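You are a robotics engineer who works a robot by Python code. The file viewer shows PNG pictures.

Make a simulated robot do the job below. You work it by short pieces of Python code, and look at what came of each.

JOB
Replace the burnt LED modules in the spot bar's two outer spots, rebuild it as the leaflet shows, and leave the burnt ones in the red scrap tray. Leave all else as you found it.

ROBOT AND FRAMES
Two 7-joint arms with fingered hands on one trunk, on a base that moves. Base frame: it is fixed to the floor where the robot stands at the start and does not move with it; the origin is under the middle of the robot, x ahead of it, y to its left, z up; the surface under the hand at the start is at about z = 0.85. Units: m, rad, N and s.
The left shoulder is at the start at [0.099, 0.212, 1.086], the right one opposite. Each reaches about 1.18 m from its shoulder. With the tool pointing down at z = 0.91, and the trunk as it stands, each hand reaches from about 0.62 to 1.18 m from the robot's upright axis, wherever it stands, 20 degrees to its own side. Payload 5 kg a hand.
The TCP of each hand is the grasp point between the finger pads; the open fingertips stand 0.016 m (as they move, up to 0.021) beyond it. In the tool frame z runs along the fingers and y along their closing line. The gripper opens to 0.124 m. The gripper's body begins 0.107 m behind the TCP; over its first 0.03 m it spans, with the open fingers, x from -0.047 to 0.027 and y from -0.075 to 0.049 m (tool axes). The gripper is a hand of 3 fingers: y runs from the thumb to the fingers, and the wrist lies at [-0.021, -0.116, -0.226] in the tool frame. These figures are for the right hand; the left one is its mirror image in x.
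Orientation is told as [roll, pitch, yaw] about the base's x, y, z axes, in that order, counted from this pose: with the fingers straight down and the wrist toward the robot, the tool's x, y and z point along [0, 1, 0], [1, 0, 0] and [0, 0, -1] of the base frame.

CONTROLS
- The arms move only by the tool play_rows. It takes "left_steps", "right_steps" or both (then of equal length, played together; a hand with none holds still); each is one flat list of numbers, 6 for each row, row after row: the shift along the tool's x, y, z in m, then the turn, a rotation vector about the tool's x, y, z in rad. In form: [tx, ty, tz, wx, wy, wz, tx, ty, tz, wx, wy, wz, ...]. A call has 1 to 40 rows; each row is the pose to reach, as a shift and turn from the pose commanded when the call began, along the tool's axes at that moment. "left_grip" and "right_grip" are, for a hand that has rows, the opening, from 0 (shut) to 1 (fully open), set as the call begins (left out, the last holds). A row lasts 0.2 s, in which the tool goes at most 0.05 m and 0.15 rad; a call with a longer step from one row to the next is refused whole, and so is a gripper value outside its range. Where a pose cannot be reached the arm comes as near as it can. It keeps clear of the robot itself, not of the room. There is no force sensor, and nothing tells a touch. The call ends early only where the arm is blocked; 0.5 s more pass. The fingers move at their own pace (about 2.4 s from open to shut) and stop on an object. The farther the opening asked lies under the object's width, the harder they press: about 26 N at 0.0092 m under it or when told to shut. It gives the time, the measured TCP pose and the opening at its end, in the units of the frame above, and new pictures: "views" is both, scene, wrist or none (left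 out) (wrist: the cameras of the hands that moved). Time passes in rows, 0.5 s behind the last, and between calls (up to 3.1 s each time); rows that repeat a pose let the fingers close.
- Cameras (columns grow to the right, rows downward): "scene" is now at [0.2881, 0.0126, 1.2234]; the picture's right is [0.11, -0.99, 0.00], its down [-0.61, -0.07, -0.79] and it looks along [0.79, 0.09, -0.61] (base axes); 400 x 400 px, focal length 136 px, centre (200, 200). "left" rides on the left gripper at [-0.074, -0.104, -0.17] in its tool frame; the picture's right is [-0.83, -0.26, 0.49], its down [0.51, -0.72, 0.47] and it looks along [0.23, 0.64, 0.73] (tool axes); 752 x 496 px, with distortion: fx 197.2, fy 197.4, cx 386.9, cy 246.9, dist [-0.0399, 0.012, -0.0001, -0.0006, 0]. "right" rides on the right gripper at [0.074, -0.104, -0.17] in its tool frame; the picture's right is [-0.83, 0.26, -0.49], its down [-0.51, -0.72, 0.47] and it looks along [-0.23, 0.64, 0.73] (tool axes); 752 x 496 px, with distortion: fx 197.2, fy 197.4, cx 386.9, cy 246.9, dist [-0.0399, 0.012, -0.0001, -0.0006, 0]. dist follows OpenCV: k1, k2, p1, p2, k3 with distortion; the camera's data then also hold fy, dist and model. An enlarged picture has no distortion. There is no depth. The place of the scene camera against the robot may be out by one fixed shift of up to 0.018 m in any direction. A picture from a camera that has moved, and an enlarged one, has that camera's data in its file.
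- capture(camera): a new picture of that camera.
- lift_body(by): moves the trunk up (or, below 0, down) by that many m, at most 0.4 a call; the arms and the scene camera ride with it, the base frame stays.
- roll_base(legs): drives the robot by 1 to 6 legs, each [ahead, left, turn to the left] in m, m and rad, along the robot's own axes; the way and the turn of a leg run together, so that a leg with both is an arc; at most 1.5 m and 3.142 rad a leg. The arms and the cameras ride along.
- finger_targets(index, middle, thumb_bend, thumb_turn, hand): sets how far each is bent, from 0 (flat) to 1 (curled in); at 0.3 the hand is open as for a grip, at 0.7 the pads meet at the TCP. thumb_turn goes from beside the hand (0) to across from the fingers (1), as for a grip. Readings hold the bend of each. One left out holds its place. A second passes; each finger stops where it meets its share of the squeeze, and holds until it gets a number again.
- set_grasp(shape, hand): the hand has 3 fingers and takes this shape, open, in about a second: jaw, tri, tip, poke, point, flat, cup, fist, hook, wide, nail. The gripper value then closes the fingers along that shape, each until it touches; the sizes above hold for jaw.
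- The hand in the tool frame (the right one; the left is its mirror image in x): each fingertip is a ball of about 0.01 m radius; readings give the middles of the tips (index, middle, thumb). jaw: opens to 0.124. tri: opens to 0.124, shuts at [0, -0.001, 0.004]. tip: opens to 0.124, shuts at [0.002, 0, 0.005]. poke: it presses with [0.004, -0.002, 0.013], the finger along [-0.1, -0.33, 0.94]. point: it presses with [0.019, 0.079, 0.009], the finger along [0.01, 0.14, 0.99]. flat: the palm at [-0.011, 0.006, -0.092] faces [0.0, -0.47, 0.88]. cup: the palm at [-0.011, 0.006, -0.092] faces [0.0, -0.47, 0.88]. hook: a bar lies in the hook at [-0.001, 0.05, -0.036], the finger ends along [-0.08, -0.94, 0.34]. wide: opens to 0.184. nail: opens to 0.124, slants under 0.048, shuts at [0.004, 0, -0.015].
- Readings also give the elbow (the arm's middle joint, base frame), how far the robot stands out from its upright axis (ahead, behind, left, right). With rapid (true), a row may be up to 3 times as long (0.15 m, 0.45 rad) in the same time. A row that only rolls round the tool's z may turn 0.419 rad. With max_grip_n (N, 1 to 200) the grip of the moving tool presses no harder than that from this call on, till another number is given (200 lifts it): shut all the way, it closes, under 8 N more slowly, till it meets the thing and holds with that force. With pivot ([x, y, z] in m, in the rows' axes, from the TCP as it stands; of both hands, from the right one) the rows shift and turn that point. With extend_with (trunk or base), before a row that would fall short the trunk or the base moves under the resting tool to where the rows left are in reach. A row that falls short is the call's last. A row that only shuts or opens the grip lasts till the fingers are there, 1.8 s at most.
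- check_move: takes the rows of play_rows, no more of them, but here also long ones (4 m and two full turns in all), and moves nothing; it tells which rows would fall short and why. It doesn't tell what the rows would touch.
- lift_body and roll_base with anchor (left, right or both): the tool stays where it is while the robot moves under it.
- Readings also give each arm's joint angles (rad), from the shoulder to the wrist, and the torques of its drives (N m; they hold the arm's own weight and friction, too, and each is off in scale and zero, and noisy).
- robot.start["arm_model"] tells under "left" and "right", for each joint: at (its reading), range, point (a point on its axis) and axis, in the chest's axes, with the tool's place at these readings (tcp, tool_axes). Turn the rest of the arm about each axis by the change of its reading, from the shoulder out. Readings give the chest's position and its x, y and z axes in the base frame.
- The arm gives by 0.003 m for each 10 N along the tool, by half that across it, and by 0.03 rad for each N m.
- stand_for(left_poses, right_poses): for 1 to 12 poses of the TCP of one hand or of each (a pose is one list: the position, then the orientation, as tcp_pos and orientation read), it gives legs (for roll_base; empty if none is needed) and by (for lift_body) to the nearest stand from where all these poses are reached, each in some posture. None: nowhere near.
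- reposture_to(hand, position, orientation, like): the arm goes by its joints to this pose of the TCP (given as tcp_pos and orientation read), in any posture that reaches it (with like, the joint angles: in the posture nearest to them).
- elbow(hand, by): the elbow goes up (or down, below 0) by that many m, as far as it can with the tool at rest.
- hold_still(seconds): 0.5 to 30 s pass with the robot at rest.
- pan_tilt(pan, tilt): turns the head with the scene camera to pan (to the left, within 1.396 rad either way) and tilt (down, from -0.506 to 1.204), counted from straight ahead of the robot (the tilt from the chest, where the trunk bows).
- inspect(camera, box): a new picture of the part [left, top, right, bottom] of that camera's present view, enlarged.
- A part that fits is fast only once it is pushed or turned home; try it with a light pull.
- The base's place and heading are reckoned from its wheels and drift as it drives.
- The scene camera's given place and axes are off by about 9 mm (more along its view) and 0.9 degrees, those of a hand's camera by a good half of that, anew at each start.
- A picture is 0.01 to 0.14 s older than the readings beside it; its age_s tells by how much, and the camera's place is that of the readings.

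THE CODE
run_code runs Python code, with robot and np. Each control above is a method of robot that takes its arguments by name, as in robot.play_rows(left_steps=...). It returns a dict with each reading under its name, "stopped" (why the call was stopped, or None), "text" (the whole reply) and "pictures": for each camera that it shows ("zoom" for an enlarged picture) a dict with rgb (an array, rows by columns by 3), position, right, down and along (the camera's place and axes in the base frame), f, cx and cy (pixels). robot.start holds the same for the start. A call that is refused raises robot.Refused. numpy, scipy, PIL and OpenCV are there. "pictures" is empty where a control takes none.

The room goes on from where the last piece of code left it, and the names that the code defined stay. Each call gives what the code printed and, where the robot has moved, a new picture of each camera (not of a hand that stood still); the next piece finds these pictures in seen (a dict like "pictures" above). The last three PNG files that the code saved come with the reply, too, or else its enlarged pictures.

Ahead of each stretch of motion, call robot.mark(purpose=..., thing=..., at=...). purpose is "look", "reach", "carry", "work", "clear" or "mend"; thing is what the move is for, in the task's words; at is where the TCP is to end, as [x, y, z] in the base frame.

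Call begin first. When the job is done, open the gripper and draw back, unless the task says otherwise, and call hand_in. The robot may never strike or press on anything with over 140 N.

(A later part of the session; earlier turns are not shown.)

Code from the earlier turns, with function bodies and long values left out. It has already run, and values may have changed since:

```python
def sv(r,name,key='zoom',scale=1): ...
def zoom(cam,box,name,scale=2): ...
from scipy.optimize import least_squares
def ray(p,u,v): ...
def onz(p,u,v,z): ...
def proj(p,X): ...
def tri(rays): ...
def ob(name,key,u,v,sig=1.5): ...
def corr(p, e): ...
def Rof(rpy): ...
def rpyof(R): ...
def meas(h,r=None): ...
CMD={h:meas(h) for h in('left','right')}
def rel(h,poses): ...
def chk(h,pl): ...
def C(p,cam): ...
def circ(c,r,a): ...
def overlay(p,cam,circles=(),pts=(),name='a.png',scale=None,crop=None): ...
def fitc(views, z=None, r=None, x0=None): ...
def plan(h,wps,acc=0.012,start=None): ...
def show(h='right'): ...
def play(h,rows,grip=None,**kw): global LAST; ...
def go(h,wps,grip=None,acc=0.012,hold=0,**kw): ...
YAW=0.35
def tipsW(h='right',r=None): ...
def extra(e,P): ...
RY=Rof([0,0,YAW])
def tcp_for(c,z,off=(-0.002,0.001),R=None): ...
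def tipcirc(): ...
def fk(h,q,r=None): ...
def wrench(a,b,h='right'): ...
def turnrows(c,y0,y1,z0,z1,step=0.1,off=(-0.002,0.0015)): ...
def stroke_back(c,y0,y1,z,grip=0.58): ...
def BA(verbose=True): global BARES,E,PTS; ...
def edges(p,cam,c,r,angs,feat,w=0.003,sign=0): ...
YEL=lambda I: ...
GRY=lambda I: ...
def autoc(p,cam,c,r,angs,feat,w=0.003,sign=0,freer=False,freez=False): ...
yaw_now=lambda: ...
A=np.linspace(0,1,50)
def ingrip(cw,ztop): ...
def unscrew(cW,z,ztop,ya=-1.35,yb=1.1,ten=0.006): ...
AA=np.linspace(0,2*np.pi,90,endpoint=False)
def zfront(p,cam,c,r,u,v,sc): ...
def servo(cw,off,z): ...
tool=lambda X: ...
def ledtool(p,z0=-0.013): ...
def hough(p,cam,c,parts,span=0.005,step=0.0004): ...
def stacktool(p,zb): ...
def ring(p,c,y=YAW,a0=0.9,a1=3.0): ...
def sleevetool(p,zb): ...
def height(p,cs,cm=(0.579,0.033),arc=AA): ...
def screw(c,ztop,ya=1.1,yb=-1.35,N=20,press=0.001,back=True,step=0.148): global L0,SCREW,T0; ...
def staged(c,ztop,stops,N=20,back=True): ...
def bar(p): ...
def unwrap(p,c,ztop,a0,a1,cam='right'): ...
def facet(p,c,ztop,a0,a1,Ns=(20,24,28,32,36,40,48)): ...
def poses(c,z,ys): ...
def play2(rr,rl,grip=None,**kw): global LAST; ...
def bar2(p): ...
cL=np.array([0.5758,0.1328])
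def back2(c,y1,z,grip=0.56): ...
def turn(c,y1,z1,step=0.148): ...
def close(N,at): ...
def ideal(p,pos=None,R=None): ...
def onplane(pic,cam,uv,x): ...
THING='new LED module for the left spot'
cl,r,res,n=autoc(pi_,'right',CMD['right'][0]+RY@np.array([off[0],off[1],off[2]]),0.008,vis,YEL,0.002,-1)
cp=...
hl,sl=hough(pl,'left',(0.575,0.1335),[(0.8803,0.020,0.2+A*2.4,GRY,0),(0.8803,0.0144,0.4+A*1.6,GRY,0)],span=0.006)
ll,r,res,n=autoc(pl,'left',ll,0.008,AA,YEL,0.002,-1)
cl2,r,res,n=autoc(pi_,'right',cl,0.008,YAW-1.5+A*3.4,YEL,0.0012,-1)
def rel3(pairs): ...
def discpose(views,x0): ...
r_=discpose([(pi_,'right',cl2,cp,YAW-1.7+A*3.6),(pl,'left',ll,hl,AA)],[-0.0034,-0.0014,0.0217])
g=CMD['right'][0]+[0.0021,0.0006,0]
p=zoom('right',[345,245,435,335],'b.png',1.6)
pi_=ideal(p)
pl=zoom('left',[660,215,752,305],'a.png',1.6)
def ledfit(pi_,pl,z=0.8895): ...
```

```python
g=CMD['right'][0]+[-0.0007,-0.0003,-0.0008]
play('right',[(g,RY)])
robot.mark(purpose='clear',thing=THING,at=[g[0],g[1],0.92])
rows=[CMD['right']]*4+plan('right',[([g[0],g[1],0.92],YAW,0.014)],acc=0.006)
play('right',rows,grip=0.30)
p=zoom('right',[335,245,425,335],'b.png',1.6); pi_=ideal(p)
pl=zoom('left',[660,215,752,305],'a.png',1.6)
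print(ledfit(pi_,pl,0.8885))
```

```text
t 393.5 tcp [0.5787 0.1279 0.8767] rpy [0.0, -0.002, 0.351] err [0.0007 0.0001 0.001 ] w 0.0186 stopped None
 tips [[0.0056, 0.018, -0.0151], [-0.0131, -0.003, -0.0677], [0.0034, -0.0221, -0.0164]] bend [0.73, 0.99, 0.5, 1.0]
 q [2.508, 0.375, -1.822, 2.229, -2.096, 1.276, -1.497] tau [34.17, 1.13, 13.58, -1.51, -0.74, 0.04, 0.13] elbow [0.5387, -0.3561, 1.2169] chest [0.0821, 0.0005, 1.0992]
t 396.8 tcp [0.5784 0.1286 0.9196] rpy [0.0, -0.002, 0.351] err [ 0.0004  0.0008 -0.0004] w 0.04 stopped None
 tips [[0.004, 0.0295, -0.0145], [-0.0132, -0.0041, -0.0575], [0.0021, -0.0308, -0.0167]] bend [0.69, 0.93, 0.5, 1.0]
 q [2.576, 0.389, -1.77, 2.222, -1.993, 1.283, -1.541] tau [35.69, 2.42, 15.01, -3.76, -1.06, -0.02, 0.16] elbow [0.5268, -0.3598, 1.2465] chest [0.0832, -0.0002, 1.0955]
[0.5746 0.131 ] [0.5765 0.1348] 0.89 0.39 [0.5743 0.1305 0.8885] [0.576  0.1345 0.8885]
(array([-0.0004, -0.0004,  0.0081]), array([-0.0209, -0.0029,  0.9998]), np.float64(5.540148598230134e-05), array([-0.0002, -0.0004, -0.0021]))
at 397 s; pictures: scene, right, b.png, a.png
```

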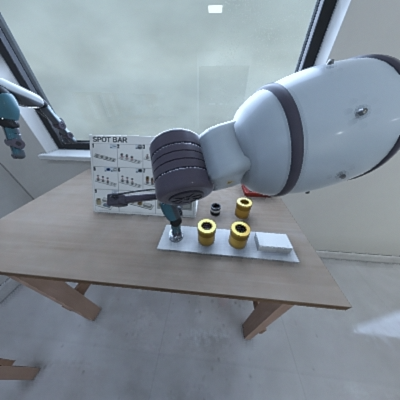

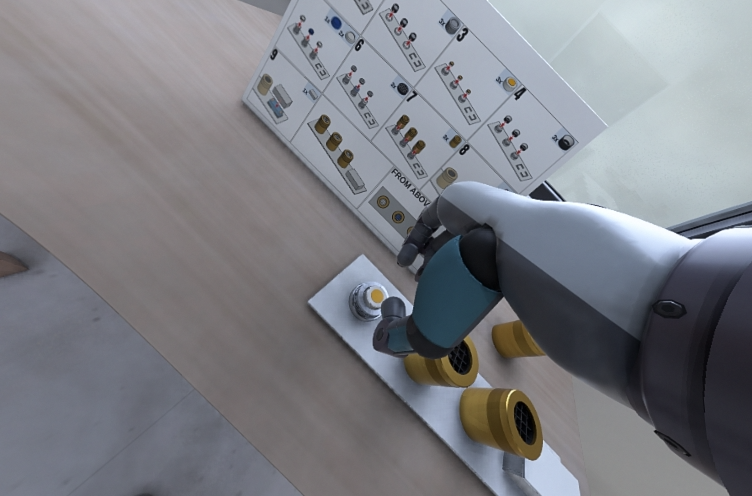

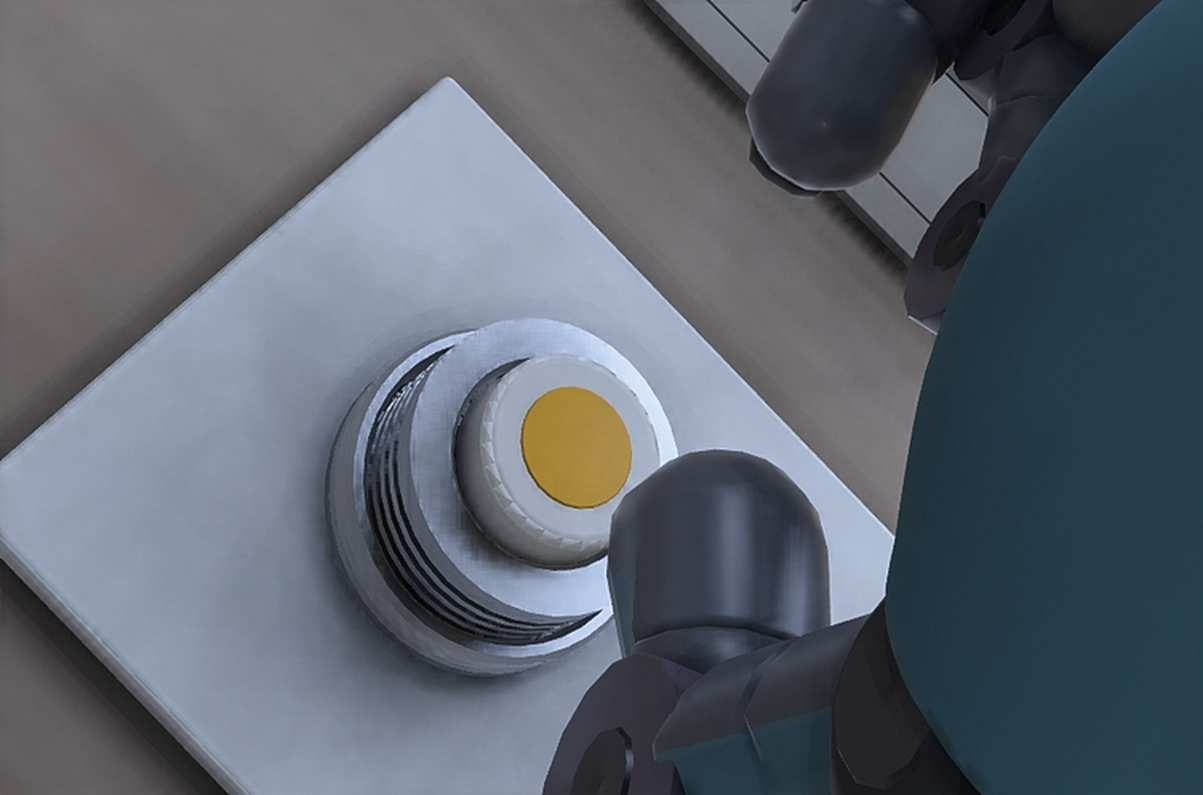

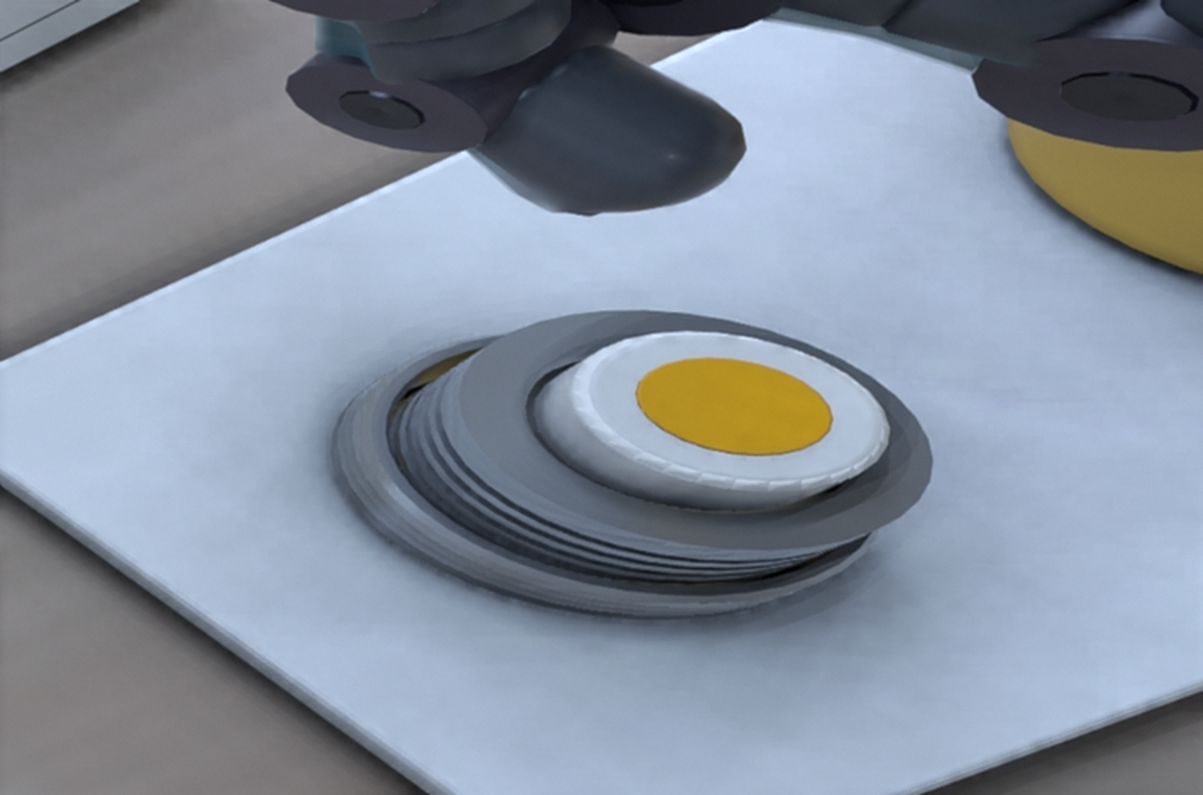

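```python
THING='reflector with lens and grid of the left spot'
cK=np.array([0.7137,0.0061]); hK=tcp_for(cK,0.912,(-0.003,-0.001))
robot.mark(purpose='reach',thing=THING,at=[hK[0],hK[1],0.8675])
LAST=robot.set_grasp(shape='jaw',hand='right'); show()
p0=CMD['right'][0]
rows=plan('right',[([p0[0],p0[1],0.956],YAW,0.018,0.025),([0.63,0.04,0.958],YAW,0.03,0.04),([hK[0],hK[1],0.953],YAW,0.03,0.025),(hK,YAW,0.016)])
print(len(rows),robot.check_move(right_steps=rel('right',rows))['text'])
play('right',rows,grip=0.48)
p=zoom('right',[325,240,435,350],'a.png',1.6); pi_=ideal(p)
ck,s_=hough(pi_,'right',cK,[(0.8876,0.0166,AA,GRY,1)],span=0.005); print('grid',ck,s_,RY.T@(np.r_[ck,0.8876]-CMD['right'][0]))
ck2,s_=hough(pi_,'right',cK,[(0.8503,0.020,YAW+1.1+A*1.5,GRY,1),(0.8701,0.020,YAW+0.9+A*1.9,GRY,-1)],span=0.004); print('refl',ck2,s_)
s=zoom('scene',[150,200,210,260],'c.png',2.5)
```

```text
t 397.7 tcp [0.5785 0.1285 0.9193] rpy [0.0, -0.002, 0.351] err [ 0.0005  0.0007 -0.0007] w 0.1179 stopped None
 tips [[0.0086, 0.0688, 0.0057], [-0.0158, 0.0641, 0.0062], [0.001, -0.0725, 0.0015]] bend [0.32, 0.35, 0.31, 0.98]
 q [2.574, 0.389, -1.77, 2.222, -1.995, 1.283, -1.541] tau [36.05, 2.23, 15.12, -3.41, -1.17, -0.08, 0.21] elbow [0.5268, -0.3598, 1.2465] chest [0.0831, -0.0002, 1.0955]
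12 every row is in reach
right fingertips at the last pose, as now bent (base frame): [[0.776, 0.04, 0.907], [0.78, 0.017, 0.906], [0.646, -0.015, 0.91]]
t 400.5 tcp [0.7145 0.0103 0.9115] rpy [0.0, -0.002, 0.351] err [ 0.0009  0.001  -0.0005] w 0.0597 stopped None
 tips [[0.0085, 0.0387, 0.0056], [-0.0149, 0.0397, 0.0055], [0.0001, -0.0407, 0.0038]] bend [0.51, 0.51, 0.51, 1.0]
 q [2.52, 0.639, -1.829, 2.047, -1.981, 1.101, -1.934] tau [39.21, -0.62, 16.69, -2.59, -1.0, -0.49, 0.25] elbow [0.4876, -0.4682, 1.2065] chest [0.0826, 0.0001, 1.099]
grid [0.7162 0.0041] 0.6873909132814897 [-0.0057  0.0007  0.0244]
refl [0.7148 0.0049] 0.7485172275132634
at 401 s; pictures: scene, right, a.png, c.png
```

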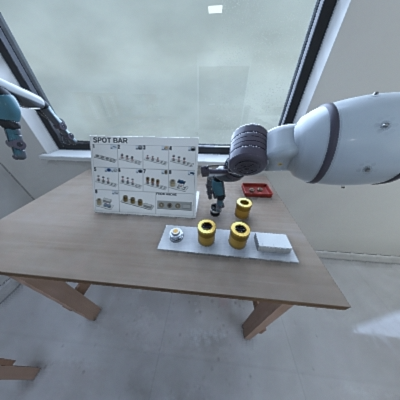

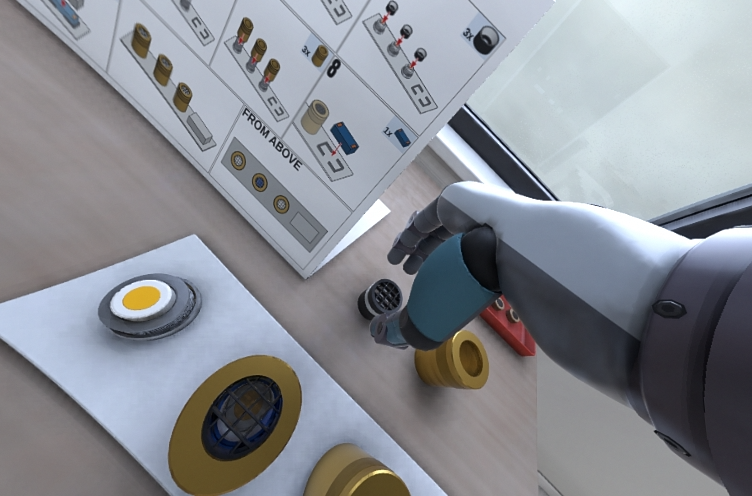

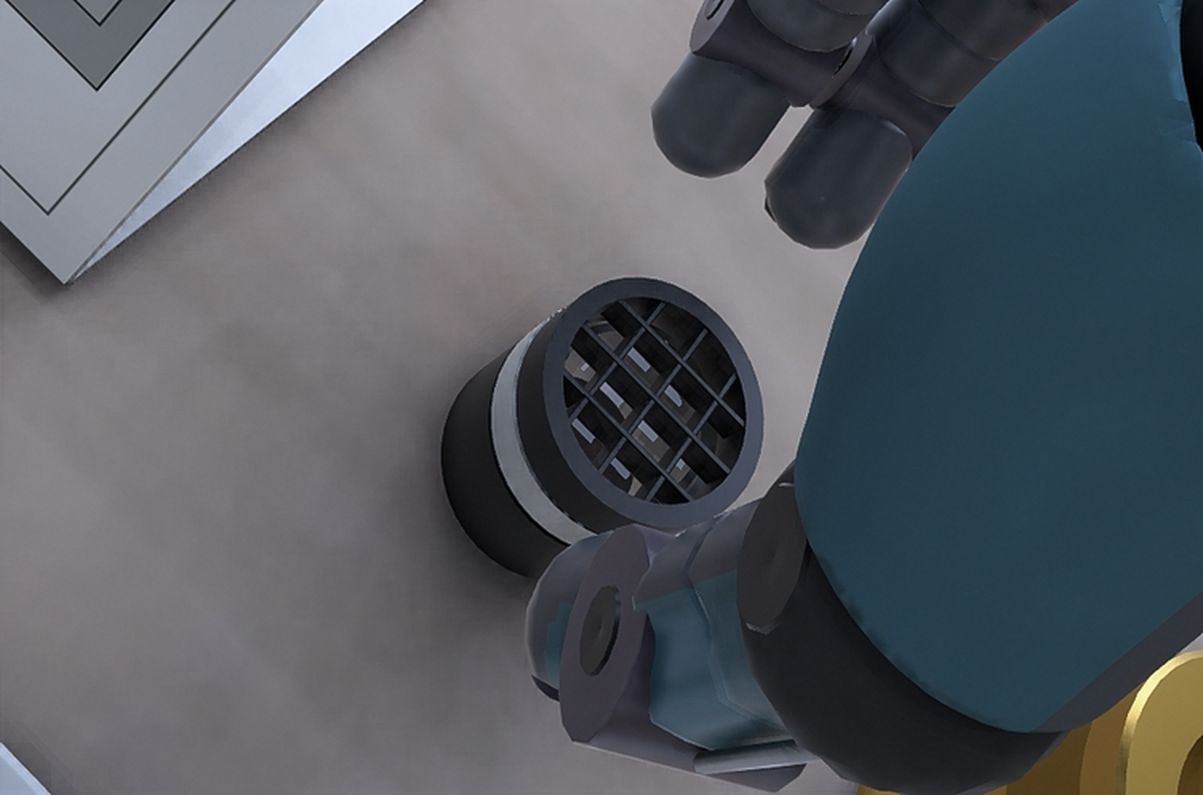

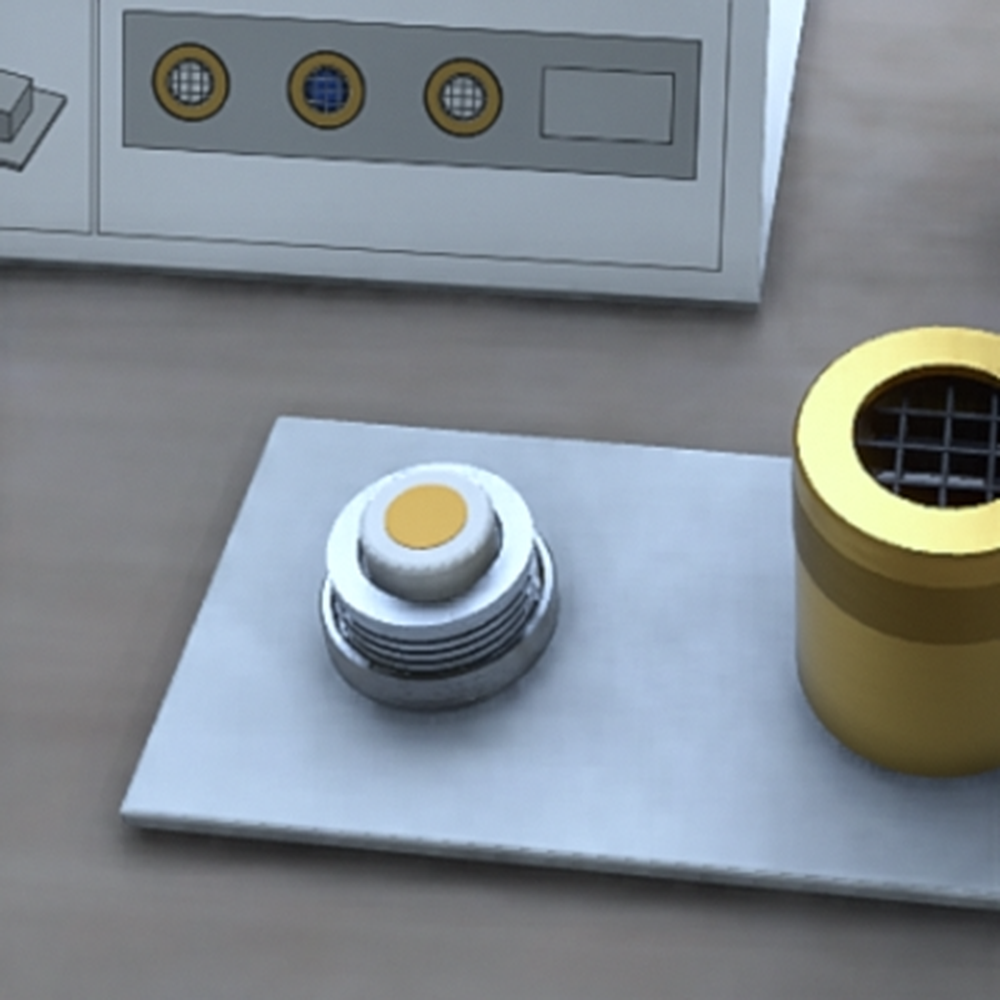

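```python
g=CMD['right'][0]+RY@np.array([-0.0012,0.001,0]); g[2]=0.8675
go('right',[([g[0],g[1],0.9],YAW,0.01,0.004),(g,YAW,0.01)],acc=0.006)
play('right',[CMD['right']],grip=0.0,max_grip_n=9)
p=zoom('right',[345,245,435,335],'a.png',1.6); pi_=ideal(p)
ck2,s_=hough(pi_,'right',(0.7148,0.0049),[(0.8503,0.020,YAW+1.1+A*1.3,GRY,1),(0.8701,0.020,YAW+0.9+A*1.9,GRY,-1)],span=0.004)
offK=RY.T@(np.r_[ck2,0.8503]-CMD['right'][0]); print('refl',ck2,s_,offK)
assert 0.024<LAST['right_gripper_width']<0.034
cH=np.array([0.5750,0.1312]); hH=tcp_for(cH,0.913,offK[:2])
robot.mark(purpose='carry',thing=THING,at=[hH[0],hH[1],0.8955])
rows=plan('right',[([g[0],g[1],0.878],YAW,0.005,0.003),([g[0],g[1],0.957],YAW,0.016,0.025),([0.63,0.04,0.96],YAW,0.025,0.04),([hH[0],hH[1],0.957],YAW,0.025,0.02),(hH,YAW,0.012)],acc=0.006)
print(len(rows),robot.check_move(right_steps=rel('right',rows))['text'])
play('right',rows)
p=zoom('right',[335,245,425,335],'b.png',1.6); pi_=ideal(p)
pl=zoom('left',[640,200,752,310],'c.png',1.6)
```

```text
t 402.0 tcp [0.7161 0.0087 0.8674] rpy [0.0, -0.002, 0.351] err [ 0.0011  0.0002 -0.0001] w 0.0597 stopped None
 tips [[0.0085, 0.0387, 0.0056], [-0.0149, 0.0397, 0.0055], [0.0001, -0.0407, 0.0038]] bend [0.51, 0.51, 0.51, 1.0]
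 q [2.456, 0.637, -1.854, 2.051, -2.07, 1.08, -1.899] tau [38.85, -0.34, 16.93, -1.59, -1.01, -0.63, 0.27] elbow [0.4934, -0.4703, 1.1768] chest [0.0827, 0.0002, 1.099]
t 403.8 tcp [0.7162 0.0094 0.8671] rpy [0.0, -0.002, 0.351] err [ 0.0012  0.0009 -0.0004] w 0.0315 stopped None
 tips [[0.0079, 0.0241, 0.0052], [-0.0163, 0.0238, 0.0048], [0.0001, -0.0292, 0.0026]] bend [0.61, 0.61, 0.58, 1.0]
 q [2.454, 0.637, -1.854, 2.051, -2.072, 1.08, -1.899] tau [38.58, -0.65, 16.6, -1.63, -0.99, -0.57, 0.23] elbow [0.4934, -0.4703, 1.1768] chest [0.0826, 0.0001, 1.099]
refl [0.7159 0.0052] 0.6733673802719835 [-0.0034 -0.0002  0.0172]
21 every row is in reach
right fingertips at the last pose, as now bent (base frame): [[0.595, 0.15, 0.908], [0.603, 0.128, 0.908], [0.548, 0.124, 0.91]]
t 408.5 tcp [0.5749 0.1361 0.9125] rpy [0.001, 0.001, 0.349] err [ 0.0008  0.0016 -0.0005] w 0.0309 stopped None
 tips [[0.0079, 0.0241, 0.0052], [-0.0159, 0.0228, 0.0052], [0.0001, -0.0292, 0.0026]] bend [0.61, 0.61, 0.58, 1.0]
 q [2.567, 0.368, -1.777, 2.218, -2.004, 1.285, -1.52] tau [36.2, 2.71, 15.32, -3.33, -1.16, -0.07, 0.22] elbow [0.5289, -0.3507, 1.2417] chest [0.0823, -0.0002, 1.0974]
at 408 s; pictures: scene, right, a.png, b.png, c.png
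```

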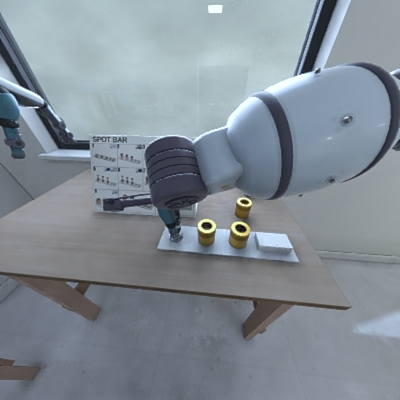

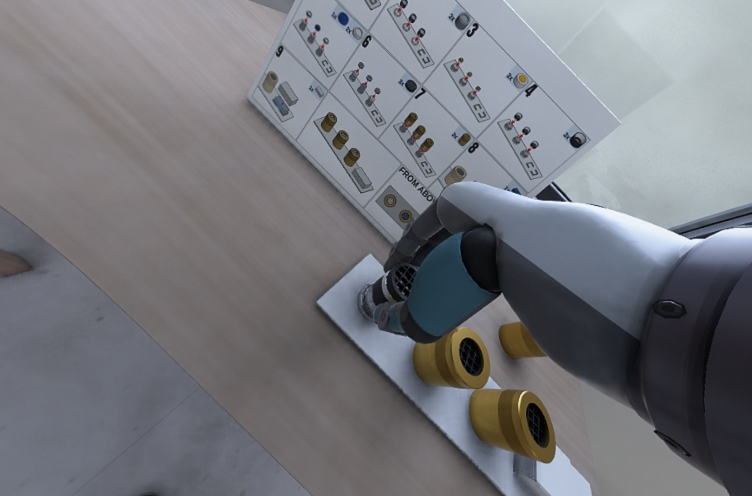

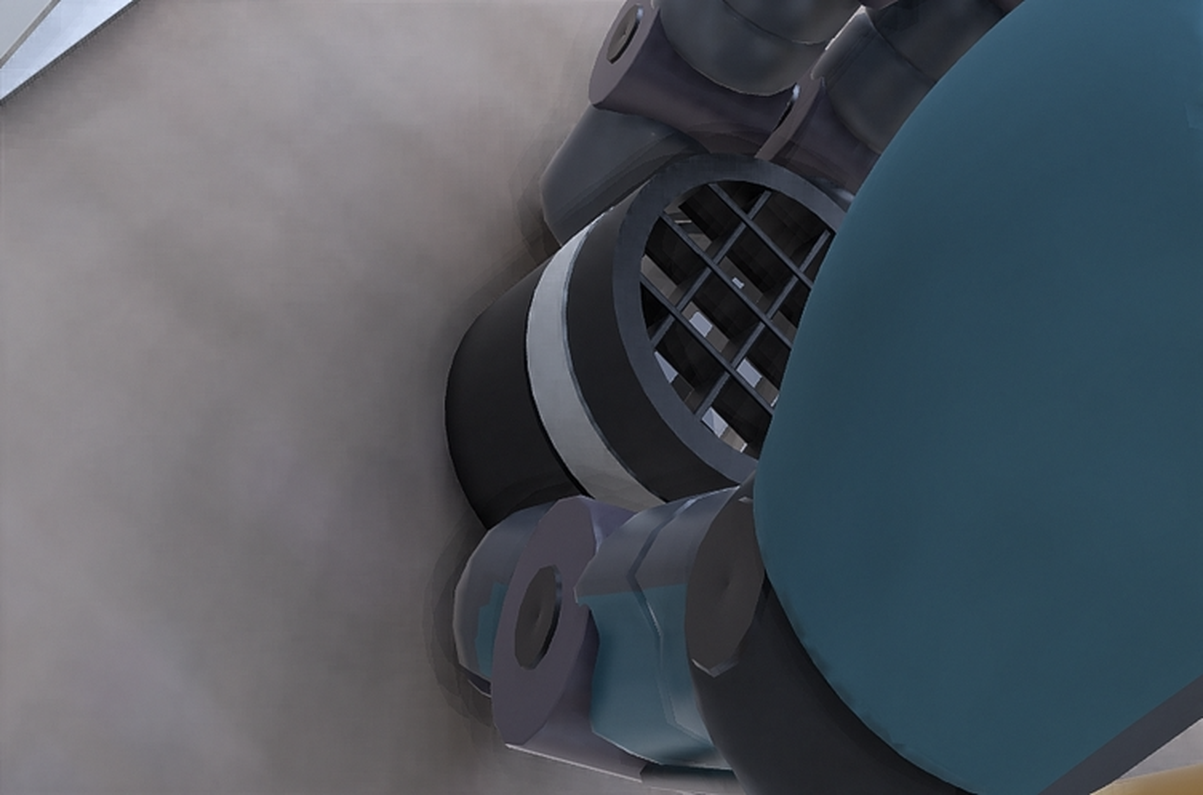

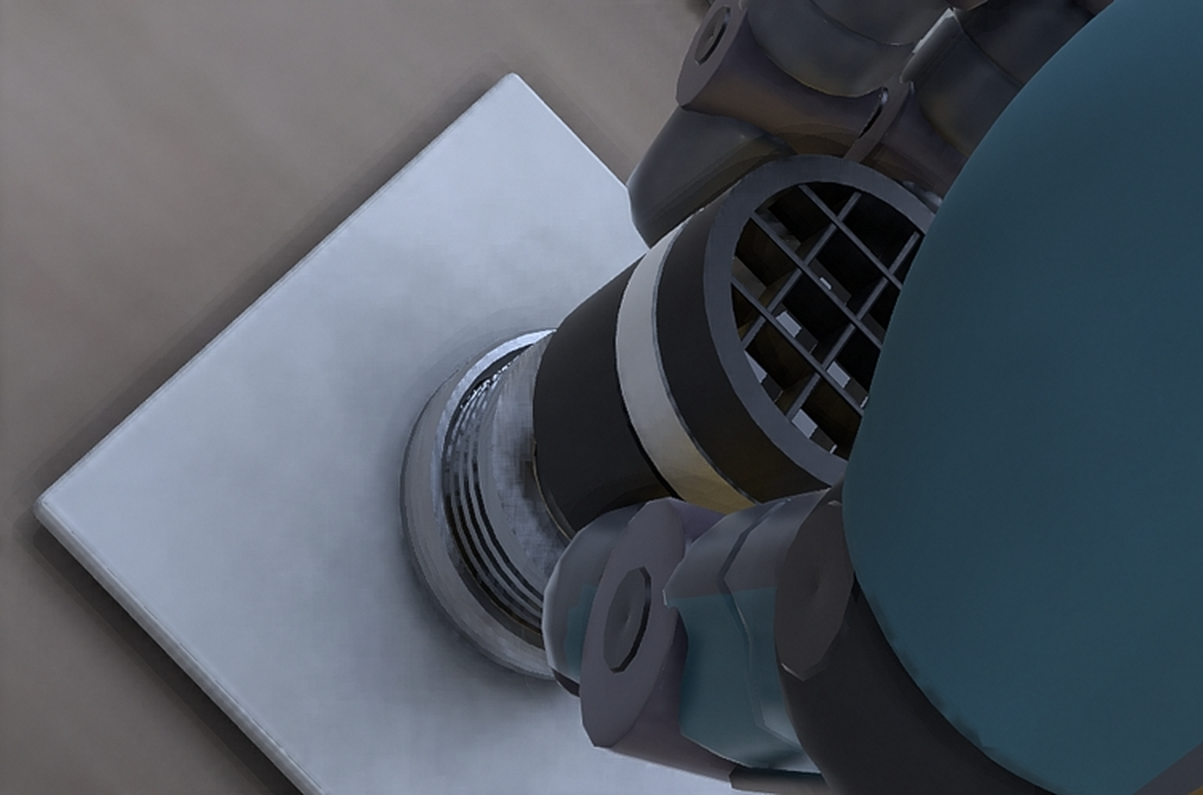

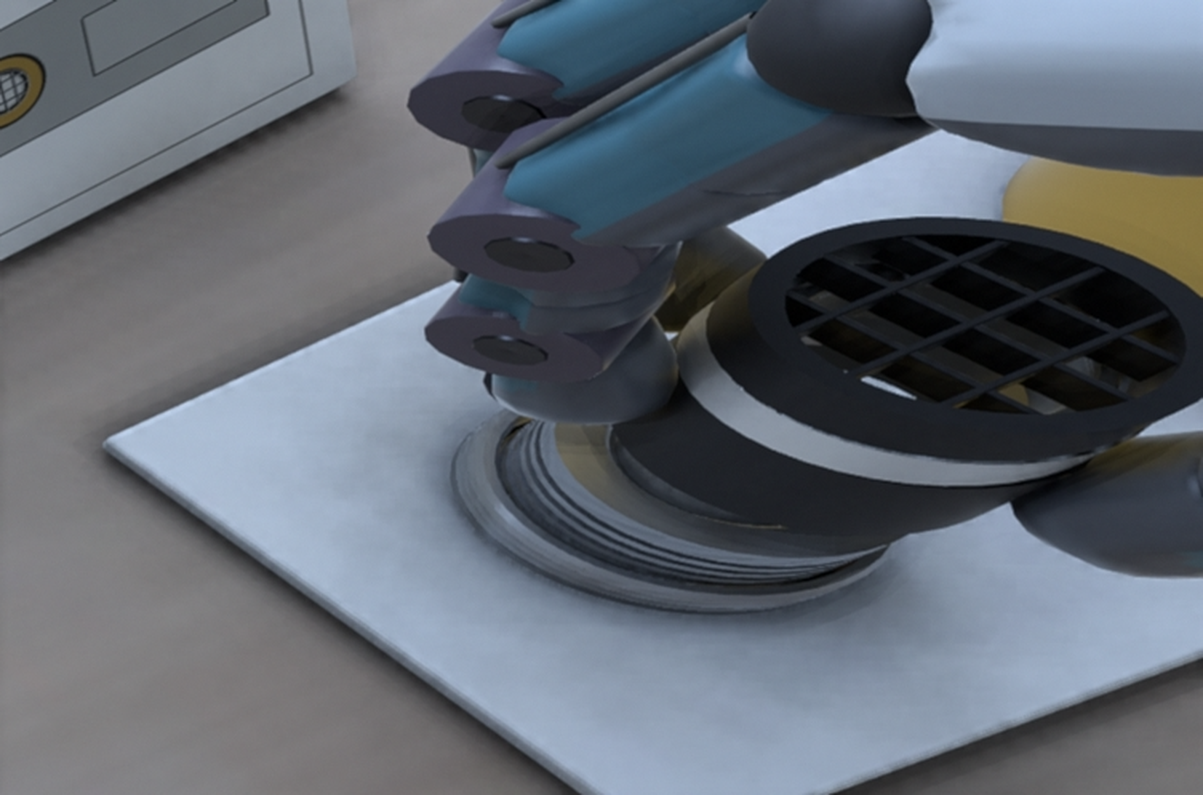

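```python
def edgepts(pic,cam,c,r,angs,feat,w,sign,ref):
    e=edges(pic,cam,np.array(c,float),r,angs,feat,w,sign); e=e[e[:,2]>0.4*np.median(e[:,2])]
    out=[]
    for u,v,_ in e:
        o,d=ray(C(pic,cam),u,v); out.append((o-np.r_[ref,0.8803],d))
    return out
zb=0.913-0.0172
rg_r,s0=hough(pi_,'right',(0.5755,0.131),[(0.855,0.0236,YAW+0.9+A*1.9,GRY,1)],span=0.003); print('ring r',rg_r,s0)
hs_r,s1=hough(pi_,'right',(0.5745,0.1305),[(0.8803,0.020,YAW+1.2+A*1.2,GRY,0)],span=0.002); print('hs r',hs_r,s1)
hs_l,s2=hough(pl,'left',(0.5765,0.1348),[(0.8803,0.020,0.7+A*1.3,GRY,0)],span=0.0012); print('hs l',hs_l,s2)
b_r,s3=hough(pi_,'right',(0.5745,0.1305),[(zb,0.020,YAW+1.15+A*1.2,GRY,1)],span=0.004); print('foot r',b_r,s3)
b_l,s4=hough(pl,'left',(0.5755,0.1348),[(zb-0.0005,0.020,0.6+A*1.6,GRY,1)],span=0.004); print('foot l',b_l,s4)
t_r,s5=hough(pi_,'right',(0.5745,0.1305),[(zb+0.0373,0.0166,YAW+0.1+A*3.0,GRY,1)],span=0.004); print('grid r',t_r,s5)
t_l,s6=hough(pl,'left',(0.5755,0.1348),[(zb+0.0368,0.0166,AA,GRY,1)],span=0.004); print('grid l',t_l,s6)
print('foot',rel3([(pi_,'right',np.r_[b_r,zb],hs_r),(pl,'left',np.r_[b_l,zb-0.0005],hs_l)]))
print('grid',rel3([(pi_,'right',np.r_[t_r,zb+0.0373],hs_r),(pl,'left',np.r_[t_l,zb+0.0368],hs_l)]))
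overlay(pi_,'right',[[*hs_r,0.8803,0.02],[*b_r,zb,0.02],[*t_r,zb+0.0373,0.0166],[*rg_r,0.855,0.0236]],[],'a.png')
overlay(pl,'left',[[*hs_l,0.8803,0.02],[*b_l,zb-0.0005,0.02],[*t_l,zb+0.0368,0.0166]],[],'b.png')
```

```text
ring r [0.5762 0.1307] 0.4264980657473965
hs r [0.5724 0.1311] 0.7480277740978627
hs l [0.5764 0.1347] 0.6791315574420951
foot r [0.5725 0.1311] 0.8313917788423438
foot l [0.5752 0.1356] 0.4156214479125039
grid r [0.5763 0.1308] 0.6316318133655517
grid l [0.5773 0.1347] 0.3985144359566797
foot (array([-0.0008,  0.0006,  0.0157]), array([-0.0005,  0.0005, -0.0004,  0.0005, -0.0005,  0.0004]))
grid (array([0.0012, 0.001 , 0.0549]), array([-0.0005,  0.0006, -0.0006,  0.0005, -0.0006,  0.0006]))
at 408 s; pictures: a.png, b.png
```

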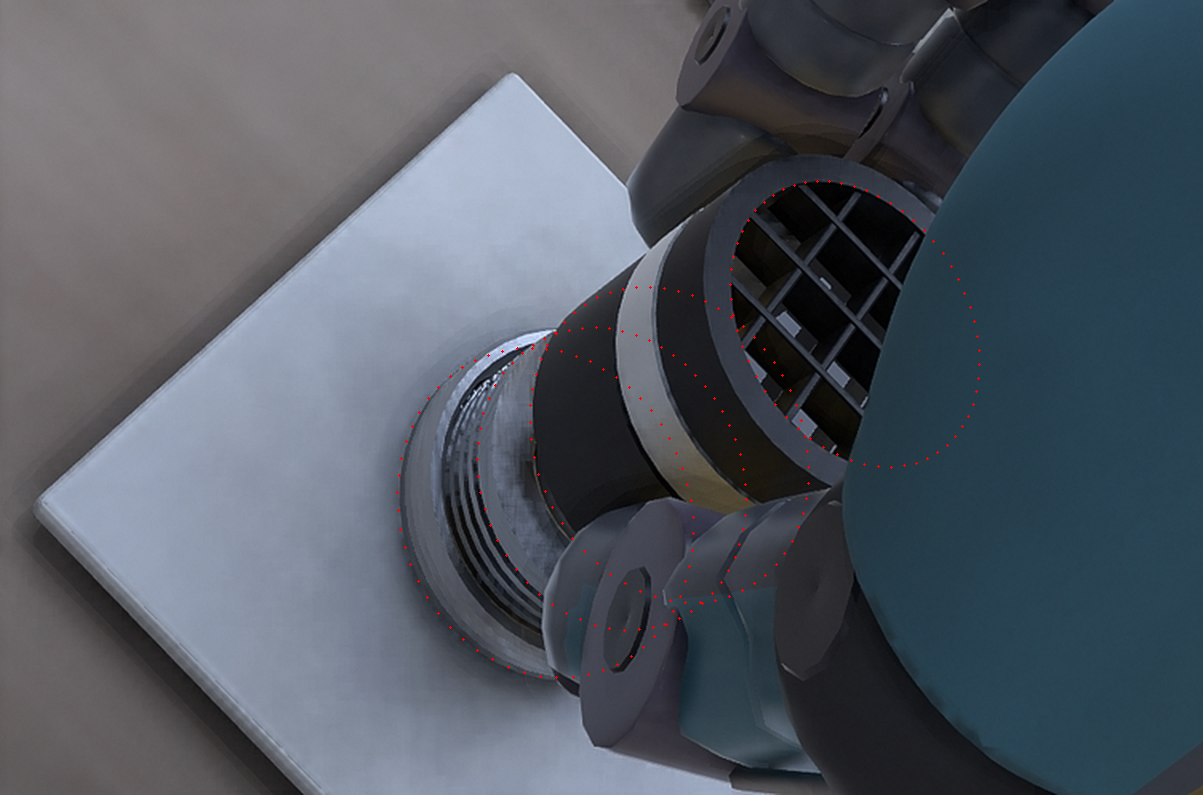

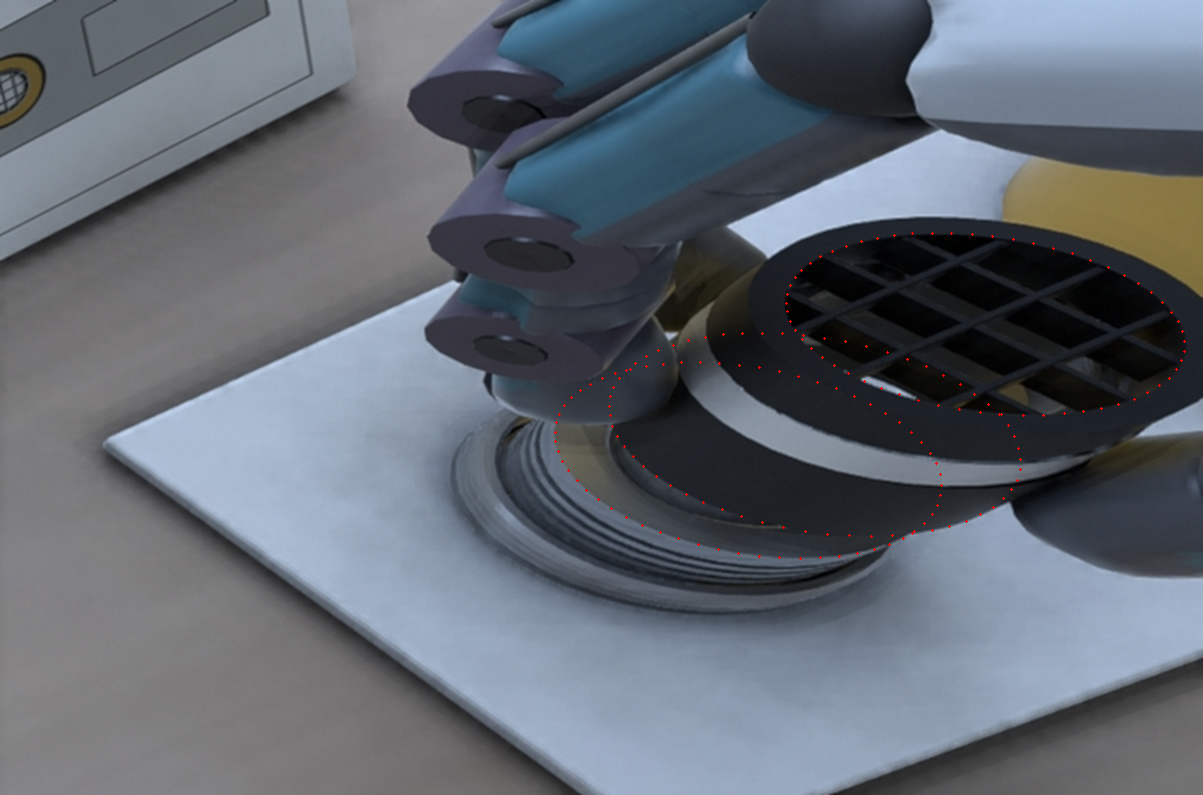

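```python
g=CMD['right'][0]+[0.0004,-0.0008,0]; g[2]=0.8958
go('right',[([g[0],g[1],0.907],YAW,0.004,0.002),(g,YAW,0.003)],acc=0.003)
p=zoom('right',[345,245,435,335],'a.png',1.6); pi_=ideal(p)
pl=zoom('left',[640,200,752,310],'b.png',1.6)
b_l,s4=hough(pl,'left',(0.5765,0.1348),[(0.8803,0.020,0.6+A*1.6,GRY,1)],span=0.004); print('foot l',b_l,s4)
t_l,s6=hough(pl,'left',(0.5765,0.1348),[(0.9176,0.0166,AA,GRY,1)],span=0.004); print('grid l',t_l,s6)
t_r,s5=hough(pi_,'right',(0.5745,0.1305),[(0.9176,0.0166,YAW+0.1+A*3.0,GRY,1)],span=0.004); print('grid r',t_r,s5)
```

```text
t 410.3 tcp [0.5745 0.1338 0.8975] rpy [0.001, -0.003, 0.35] err [0.     0.0001 0.0017] w 0.0317 stopped None
 tips [[0.0081, 0.0224, 0.0048], [-0.0159, 0.0228, 0.0052], [0.0001, -0.0292, 0.0026]] bend [0.62, 0.62, 0.58, 1.0]
 q [2.546, 0.367, -1.794, 2.225, -2.042, 1.285, -1.503] tau [33.81, 1.04, 13.43, -2.04, -0.66, -0.1, 0.18] elbow [0.5331, -0.3507, 1.2345] chest [0.0822, -0.0002, 1.0974]
foot l [0.5759 0.1385] 0.7942451958954551
grid l [0.5767 0.1332] 0.44642218473194495
grid r [0.5748 0.1299] 0.6002244601152209
at 410 s; pictures: scene, right, a.png, b.png
```

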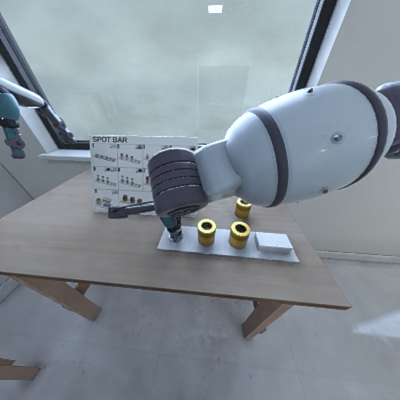

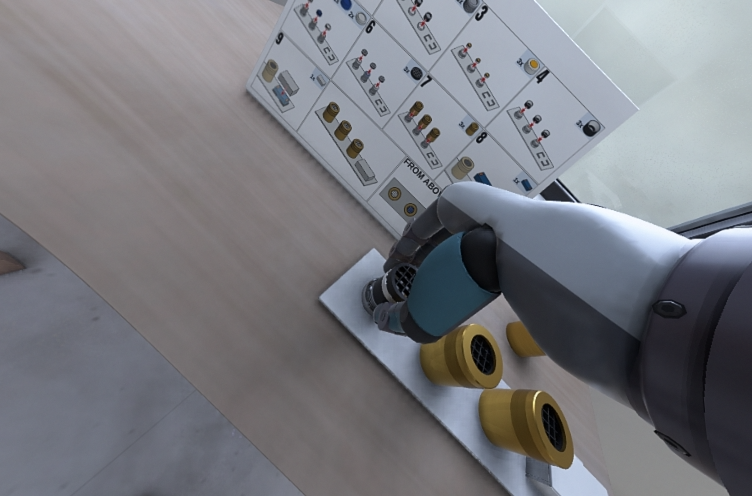

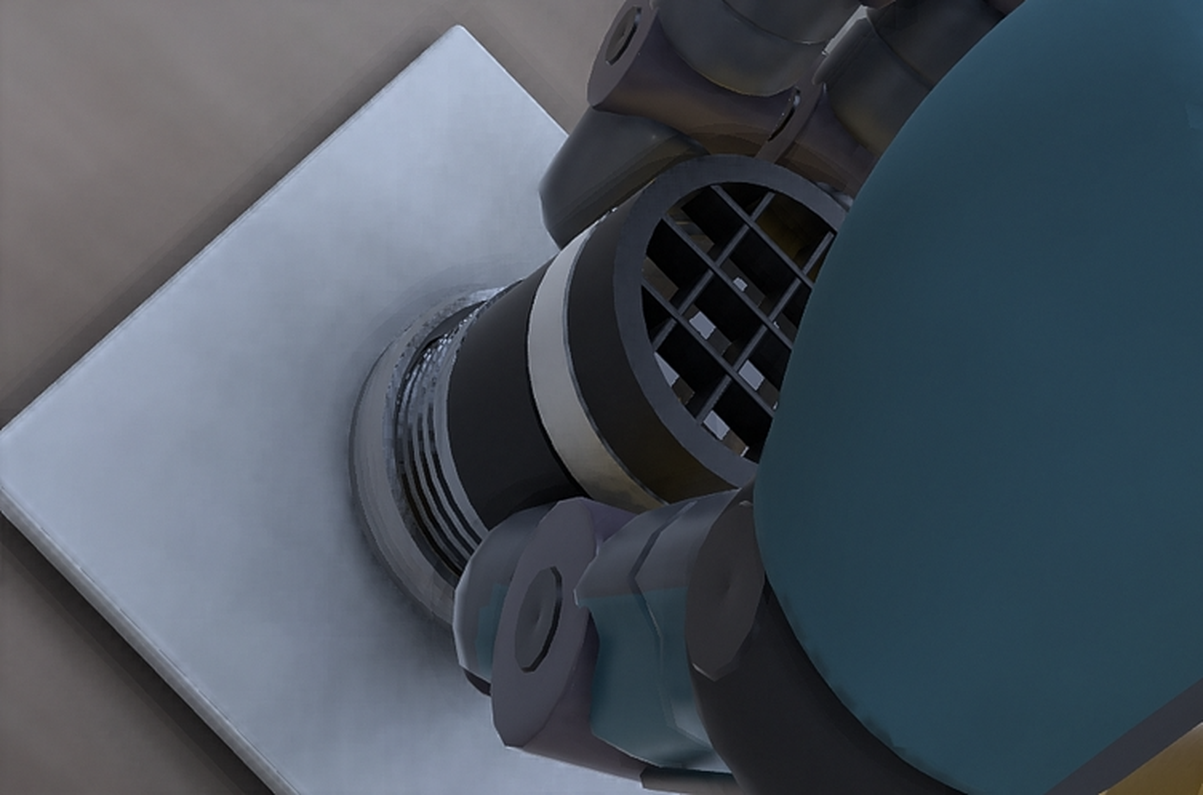

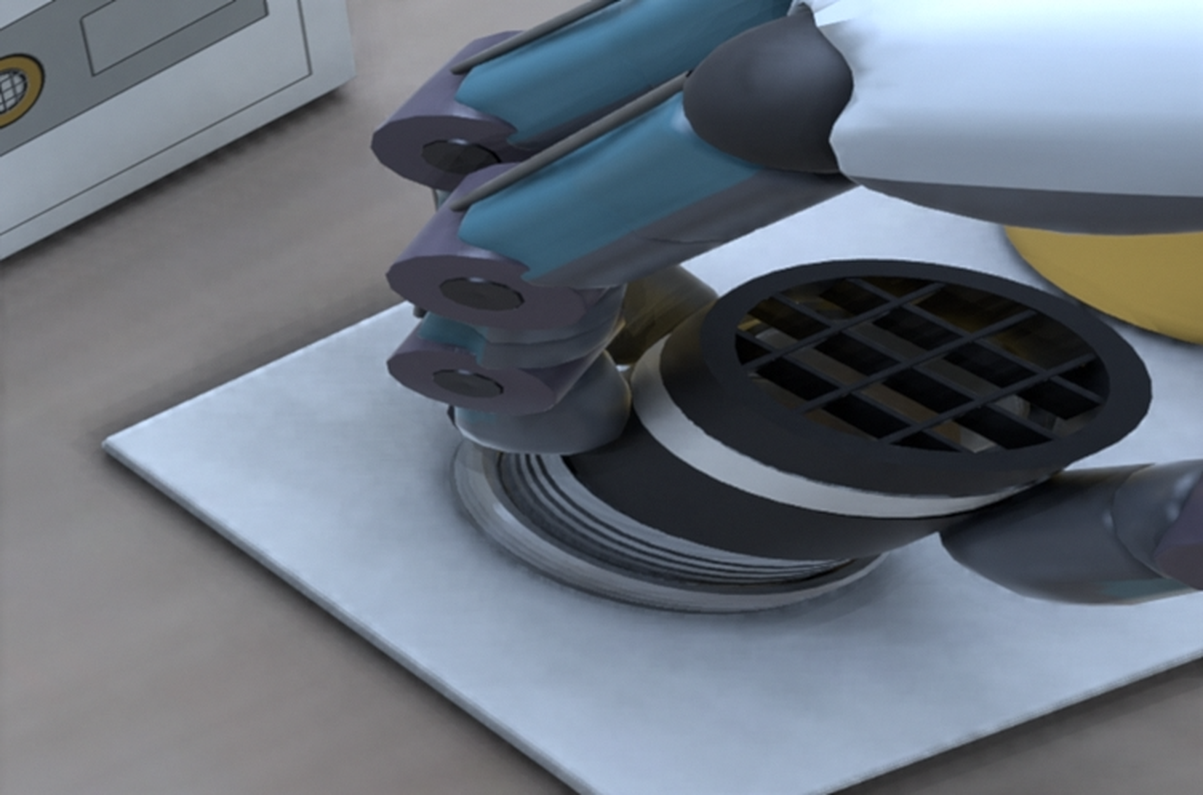

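```python
p0=CMD['right'][0]
robot.mark(purpose='clear',thing=THING,at=[p0[0],p0[1],0.96])
THING='brass sleeve of the left spot'
cP=np.array([0.7222,-0.1003]); hS=tcp_for(cP,0.94,(-0.003,0.0025))
rows=[(p0+[0,0,0.001],RY)]*4
rows+=plan('right',[([p0[0],p0[1],0.966],YAW,0.016,0.025),([0.63,0.035,0.968],YAW,0.04,0.04),([hS[0],hS[1],0.964],YAW,0.04,0.02),(hS,YAW,0.014)],start=rows[-1])
print(len(rows),robot.check_move(right_steps=rel('right',rows))['text'])
robot.mark(purpose='reach',thing=THING,at=[hS[0],hS[1],0.8985])
play('right',rows,grip=0.62)
p=zoom('right',[325,240,435,350],'a.png',1.6); pi_=ideal(p)
ct,s_=hough(pi_,'right',cP,[(0.9153,0.0172,AA,GRY,0)],span=0.005); cb,s2_=hough(pi_,'right',cP,[(0.8503,0.0278,YAW+1.2+A*1.6,YEL,-1)],span=0.005)
print(ct,s_,cb,s2_,RY.T@(np.r_[ct,0.9153]-CMD['right'][0]))
s=zoom('scene',[150,190,230,270],'c.png',2.5)
print('stack scene',hough(s,'scene',cL,[(0.9176,0.0166,AA,GRY,1)],span=0.005), 'ring',hough(s,'scene',cL,[(0.855,0.0236,np.pi+0.35-1.2+A*2.4,GRY,1)],span=0.005))
pl=zoom('left',[660,205,752,305],'b.png',1.6)
print('grid l',hough(pl,'left',(0.5765,0.1348),[(0.9176,0.0166,AA,GRY,1)],span=0.004))
```

```text
19 every row is in reach
right fingertips at the last pose, as now bent (base frame): [[0.738, -0.083, 0.935], [0.747, -0.106, 0.935], [0.692, -0.108, 0.937]]
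t 416.0 tcp [ 0.7204 -0.0993  0.9407] rpy [0.001, 0.004, 0.35] err [ 0.0016 -0.001   0.0007] w 0.076 stopped None
 tips [[0.0089, 0.048, 0.0047], [-0.0161, 0.0481, 0.005], [-0.0003, -0.0497, 0.0038]] bend [0.45, 0.45, 0.46, 0.99]
 q [2.552, 0.862, -1.813, 2.08, -1.887, 1.08, -2.152] tau [35.54, -3.38, 16.69, -2.72, -0.83, -0.69, 0.22] elbow [0.4201, -0.5542, 1.1931] chest [0.0825, 0.0003, 1.0998]
[ 0.7203 -0.1011] 0.966896348280499 [ 0.7208 -0.101 ] 0.5094494541644825 [-0.0031  0.0004  0.0247]
stack scene (array([0.5763, 0.133 ]), np.float64(0.6700055375157011)) ring (array([0.5769, 0.1342]), np.float64(0.46208672394282113))
grid l (array([0.5768, 0.1332]), np.float64(0.6123668626083865))
at 416 s; pictures: scene, right, a.png, c.png, b.png
```

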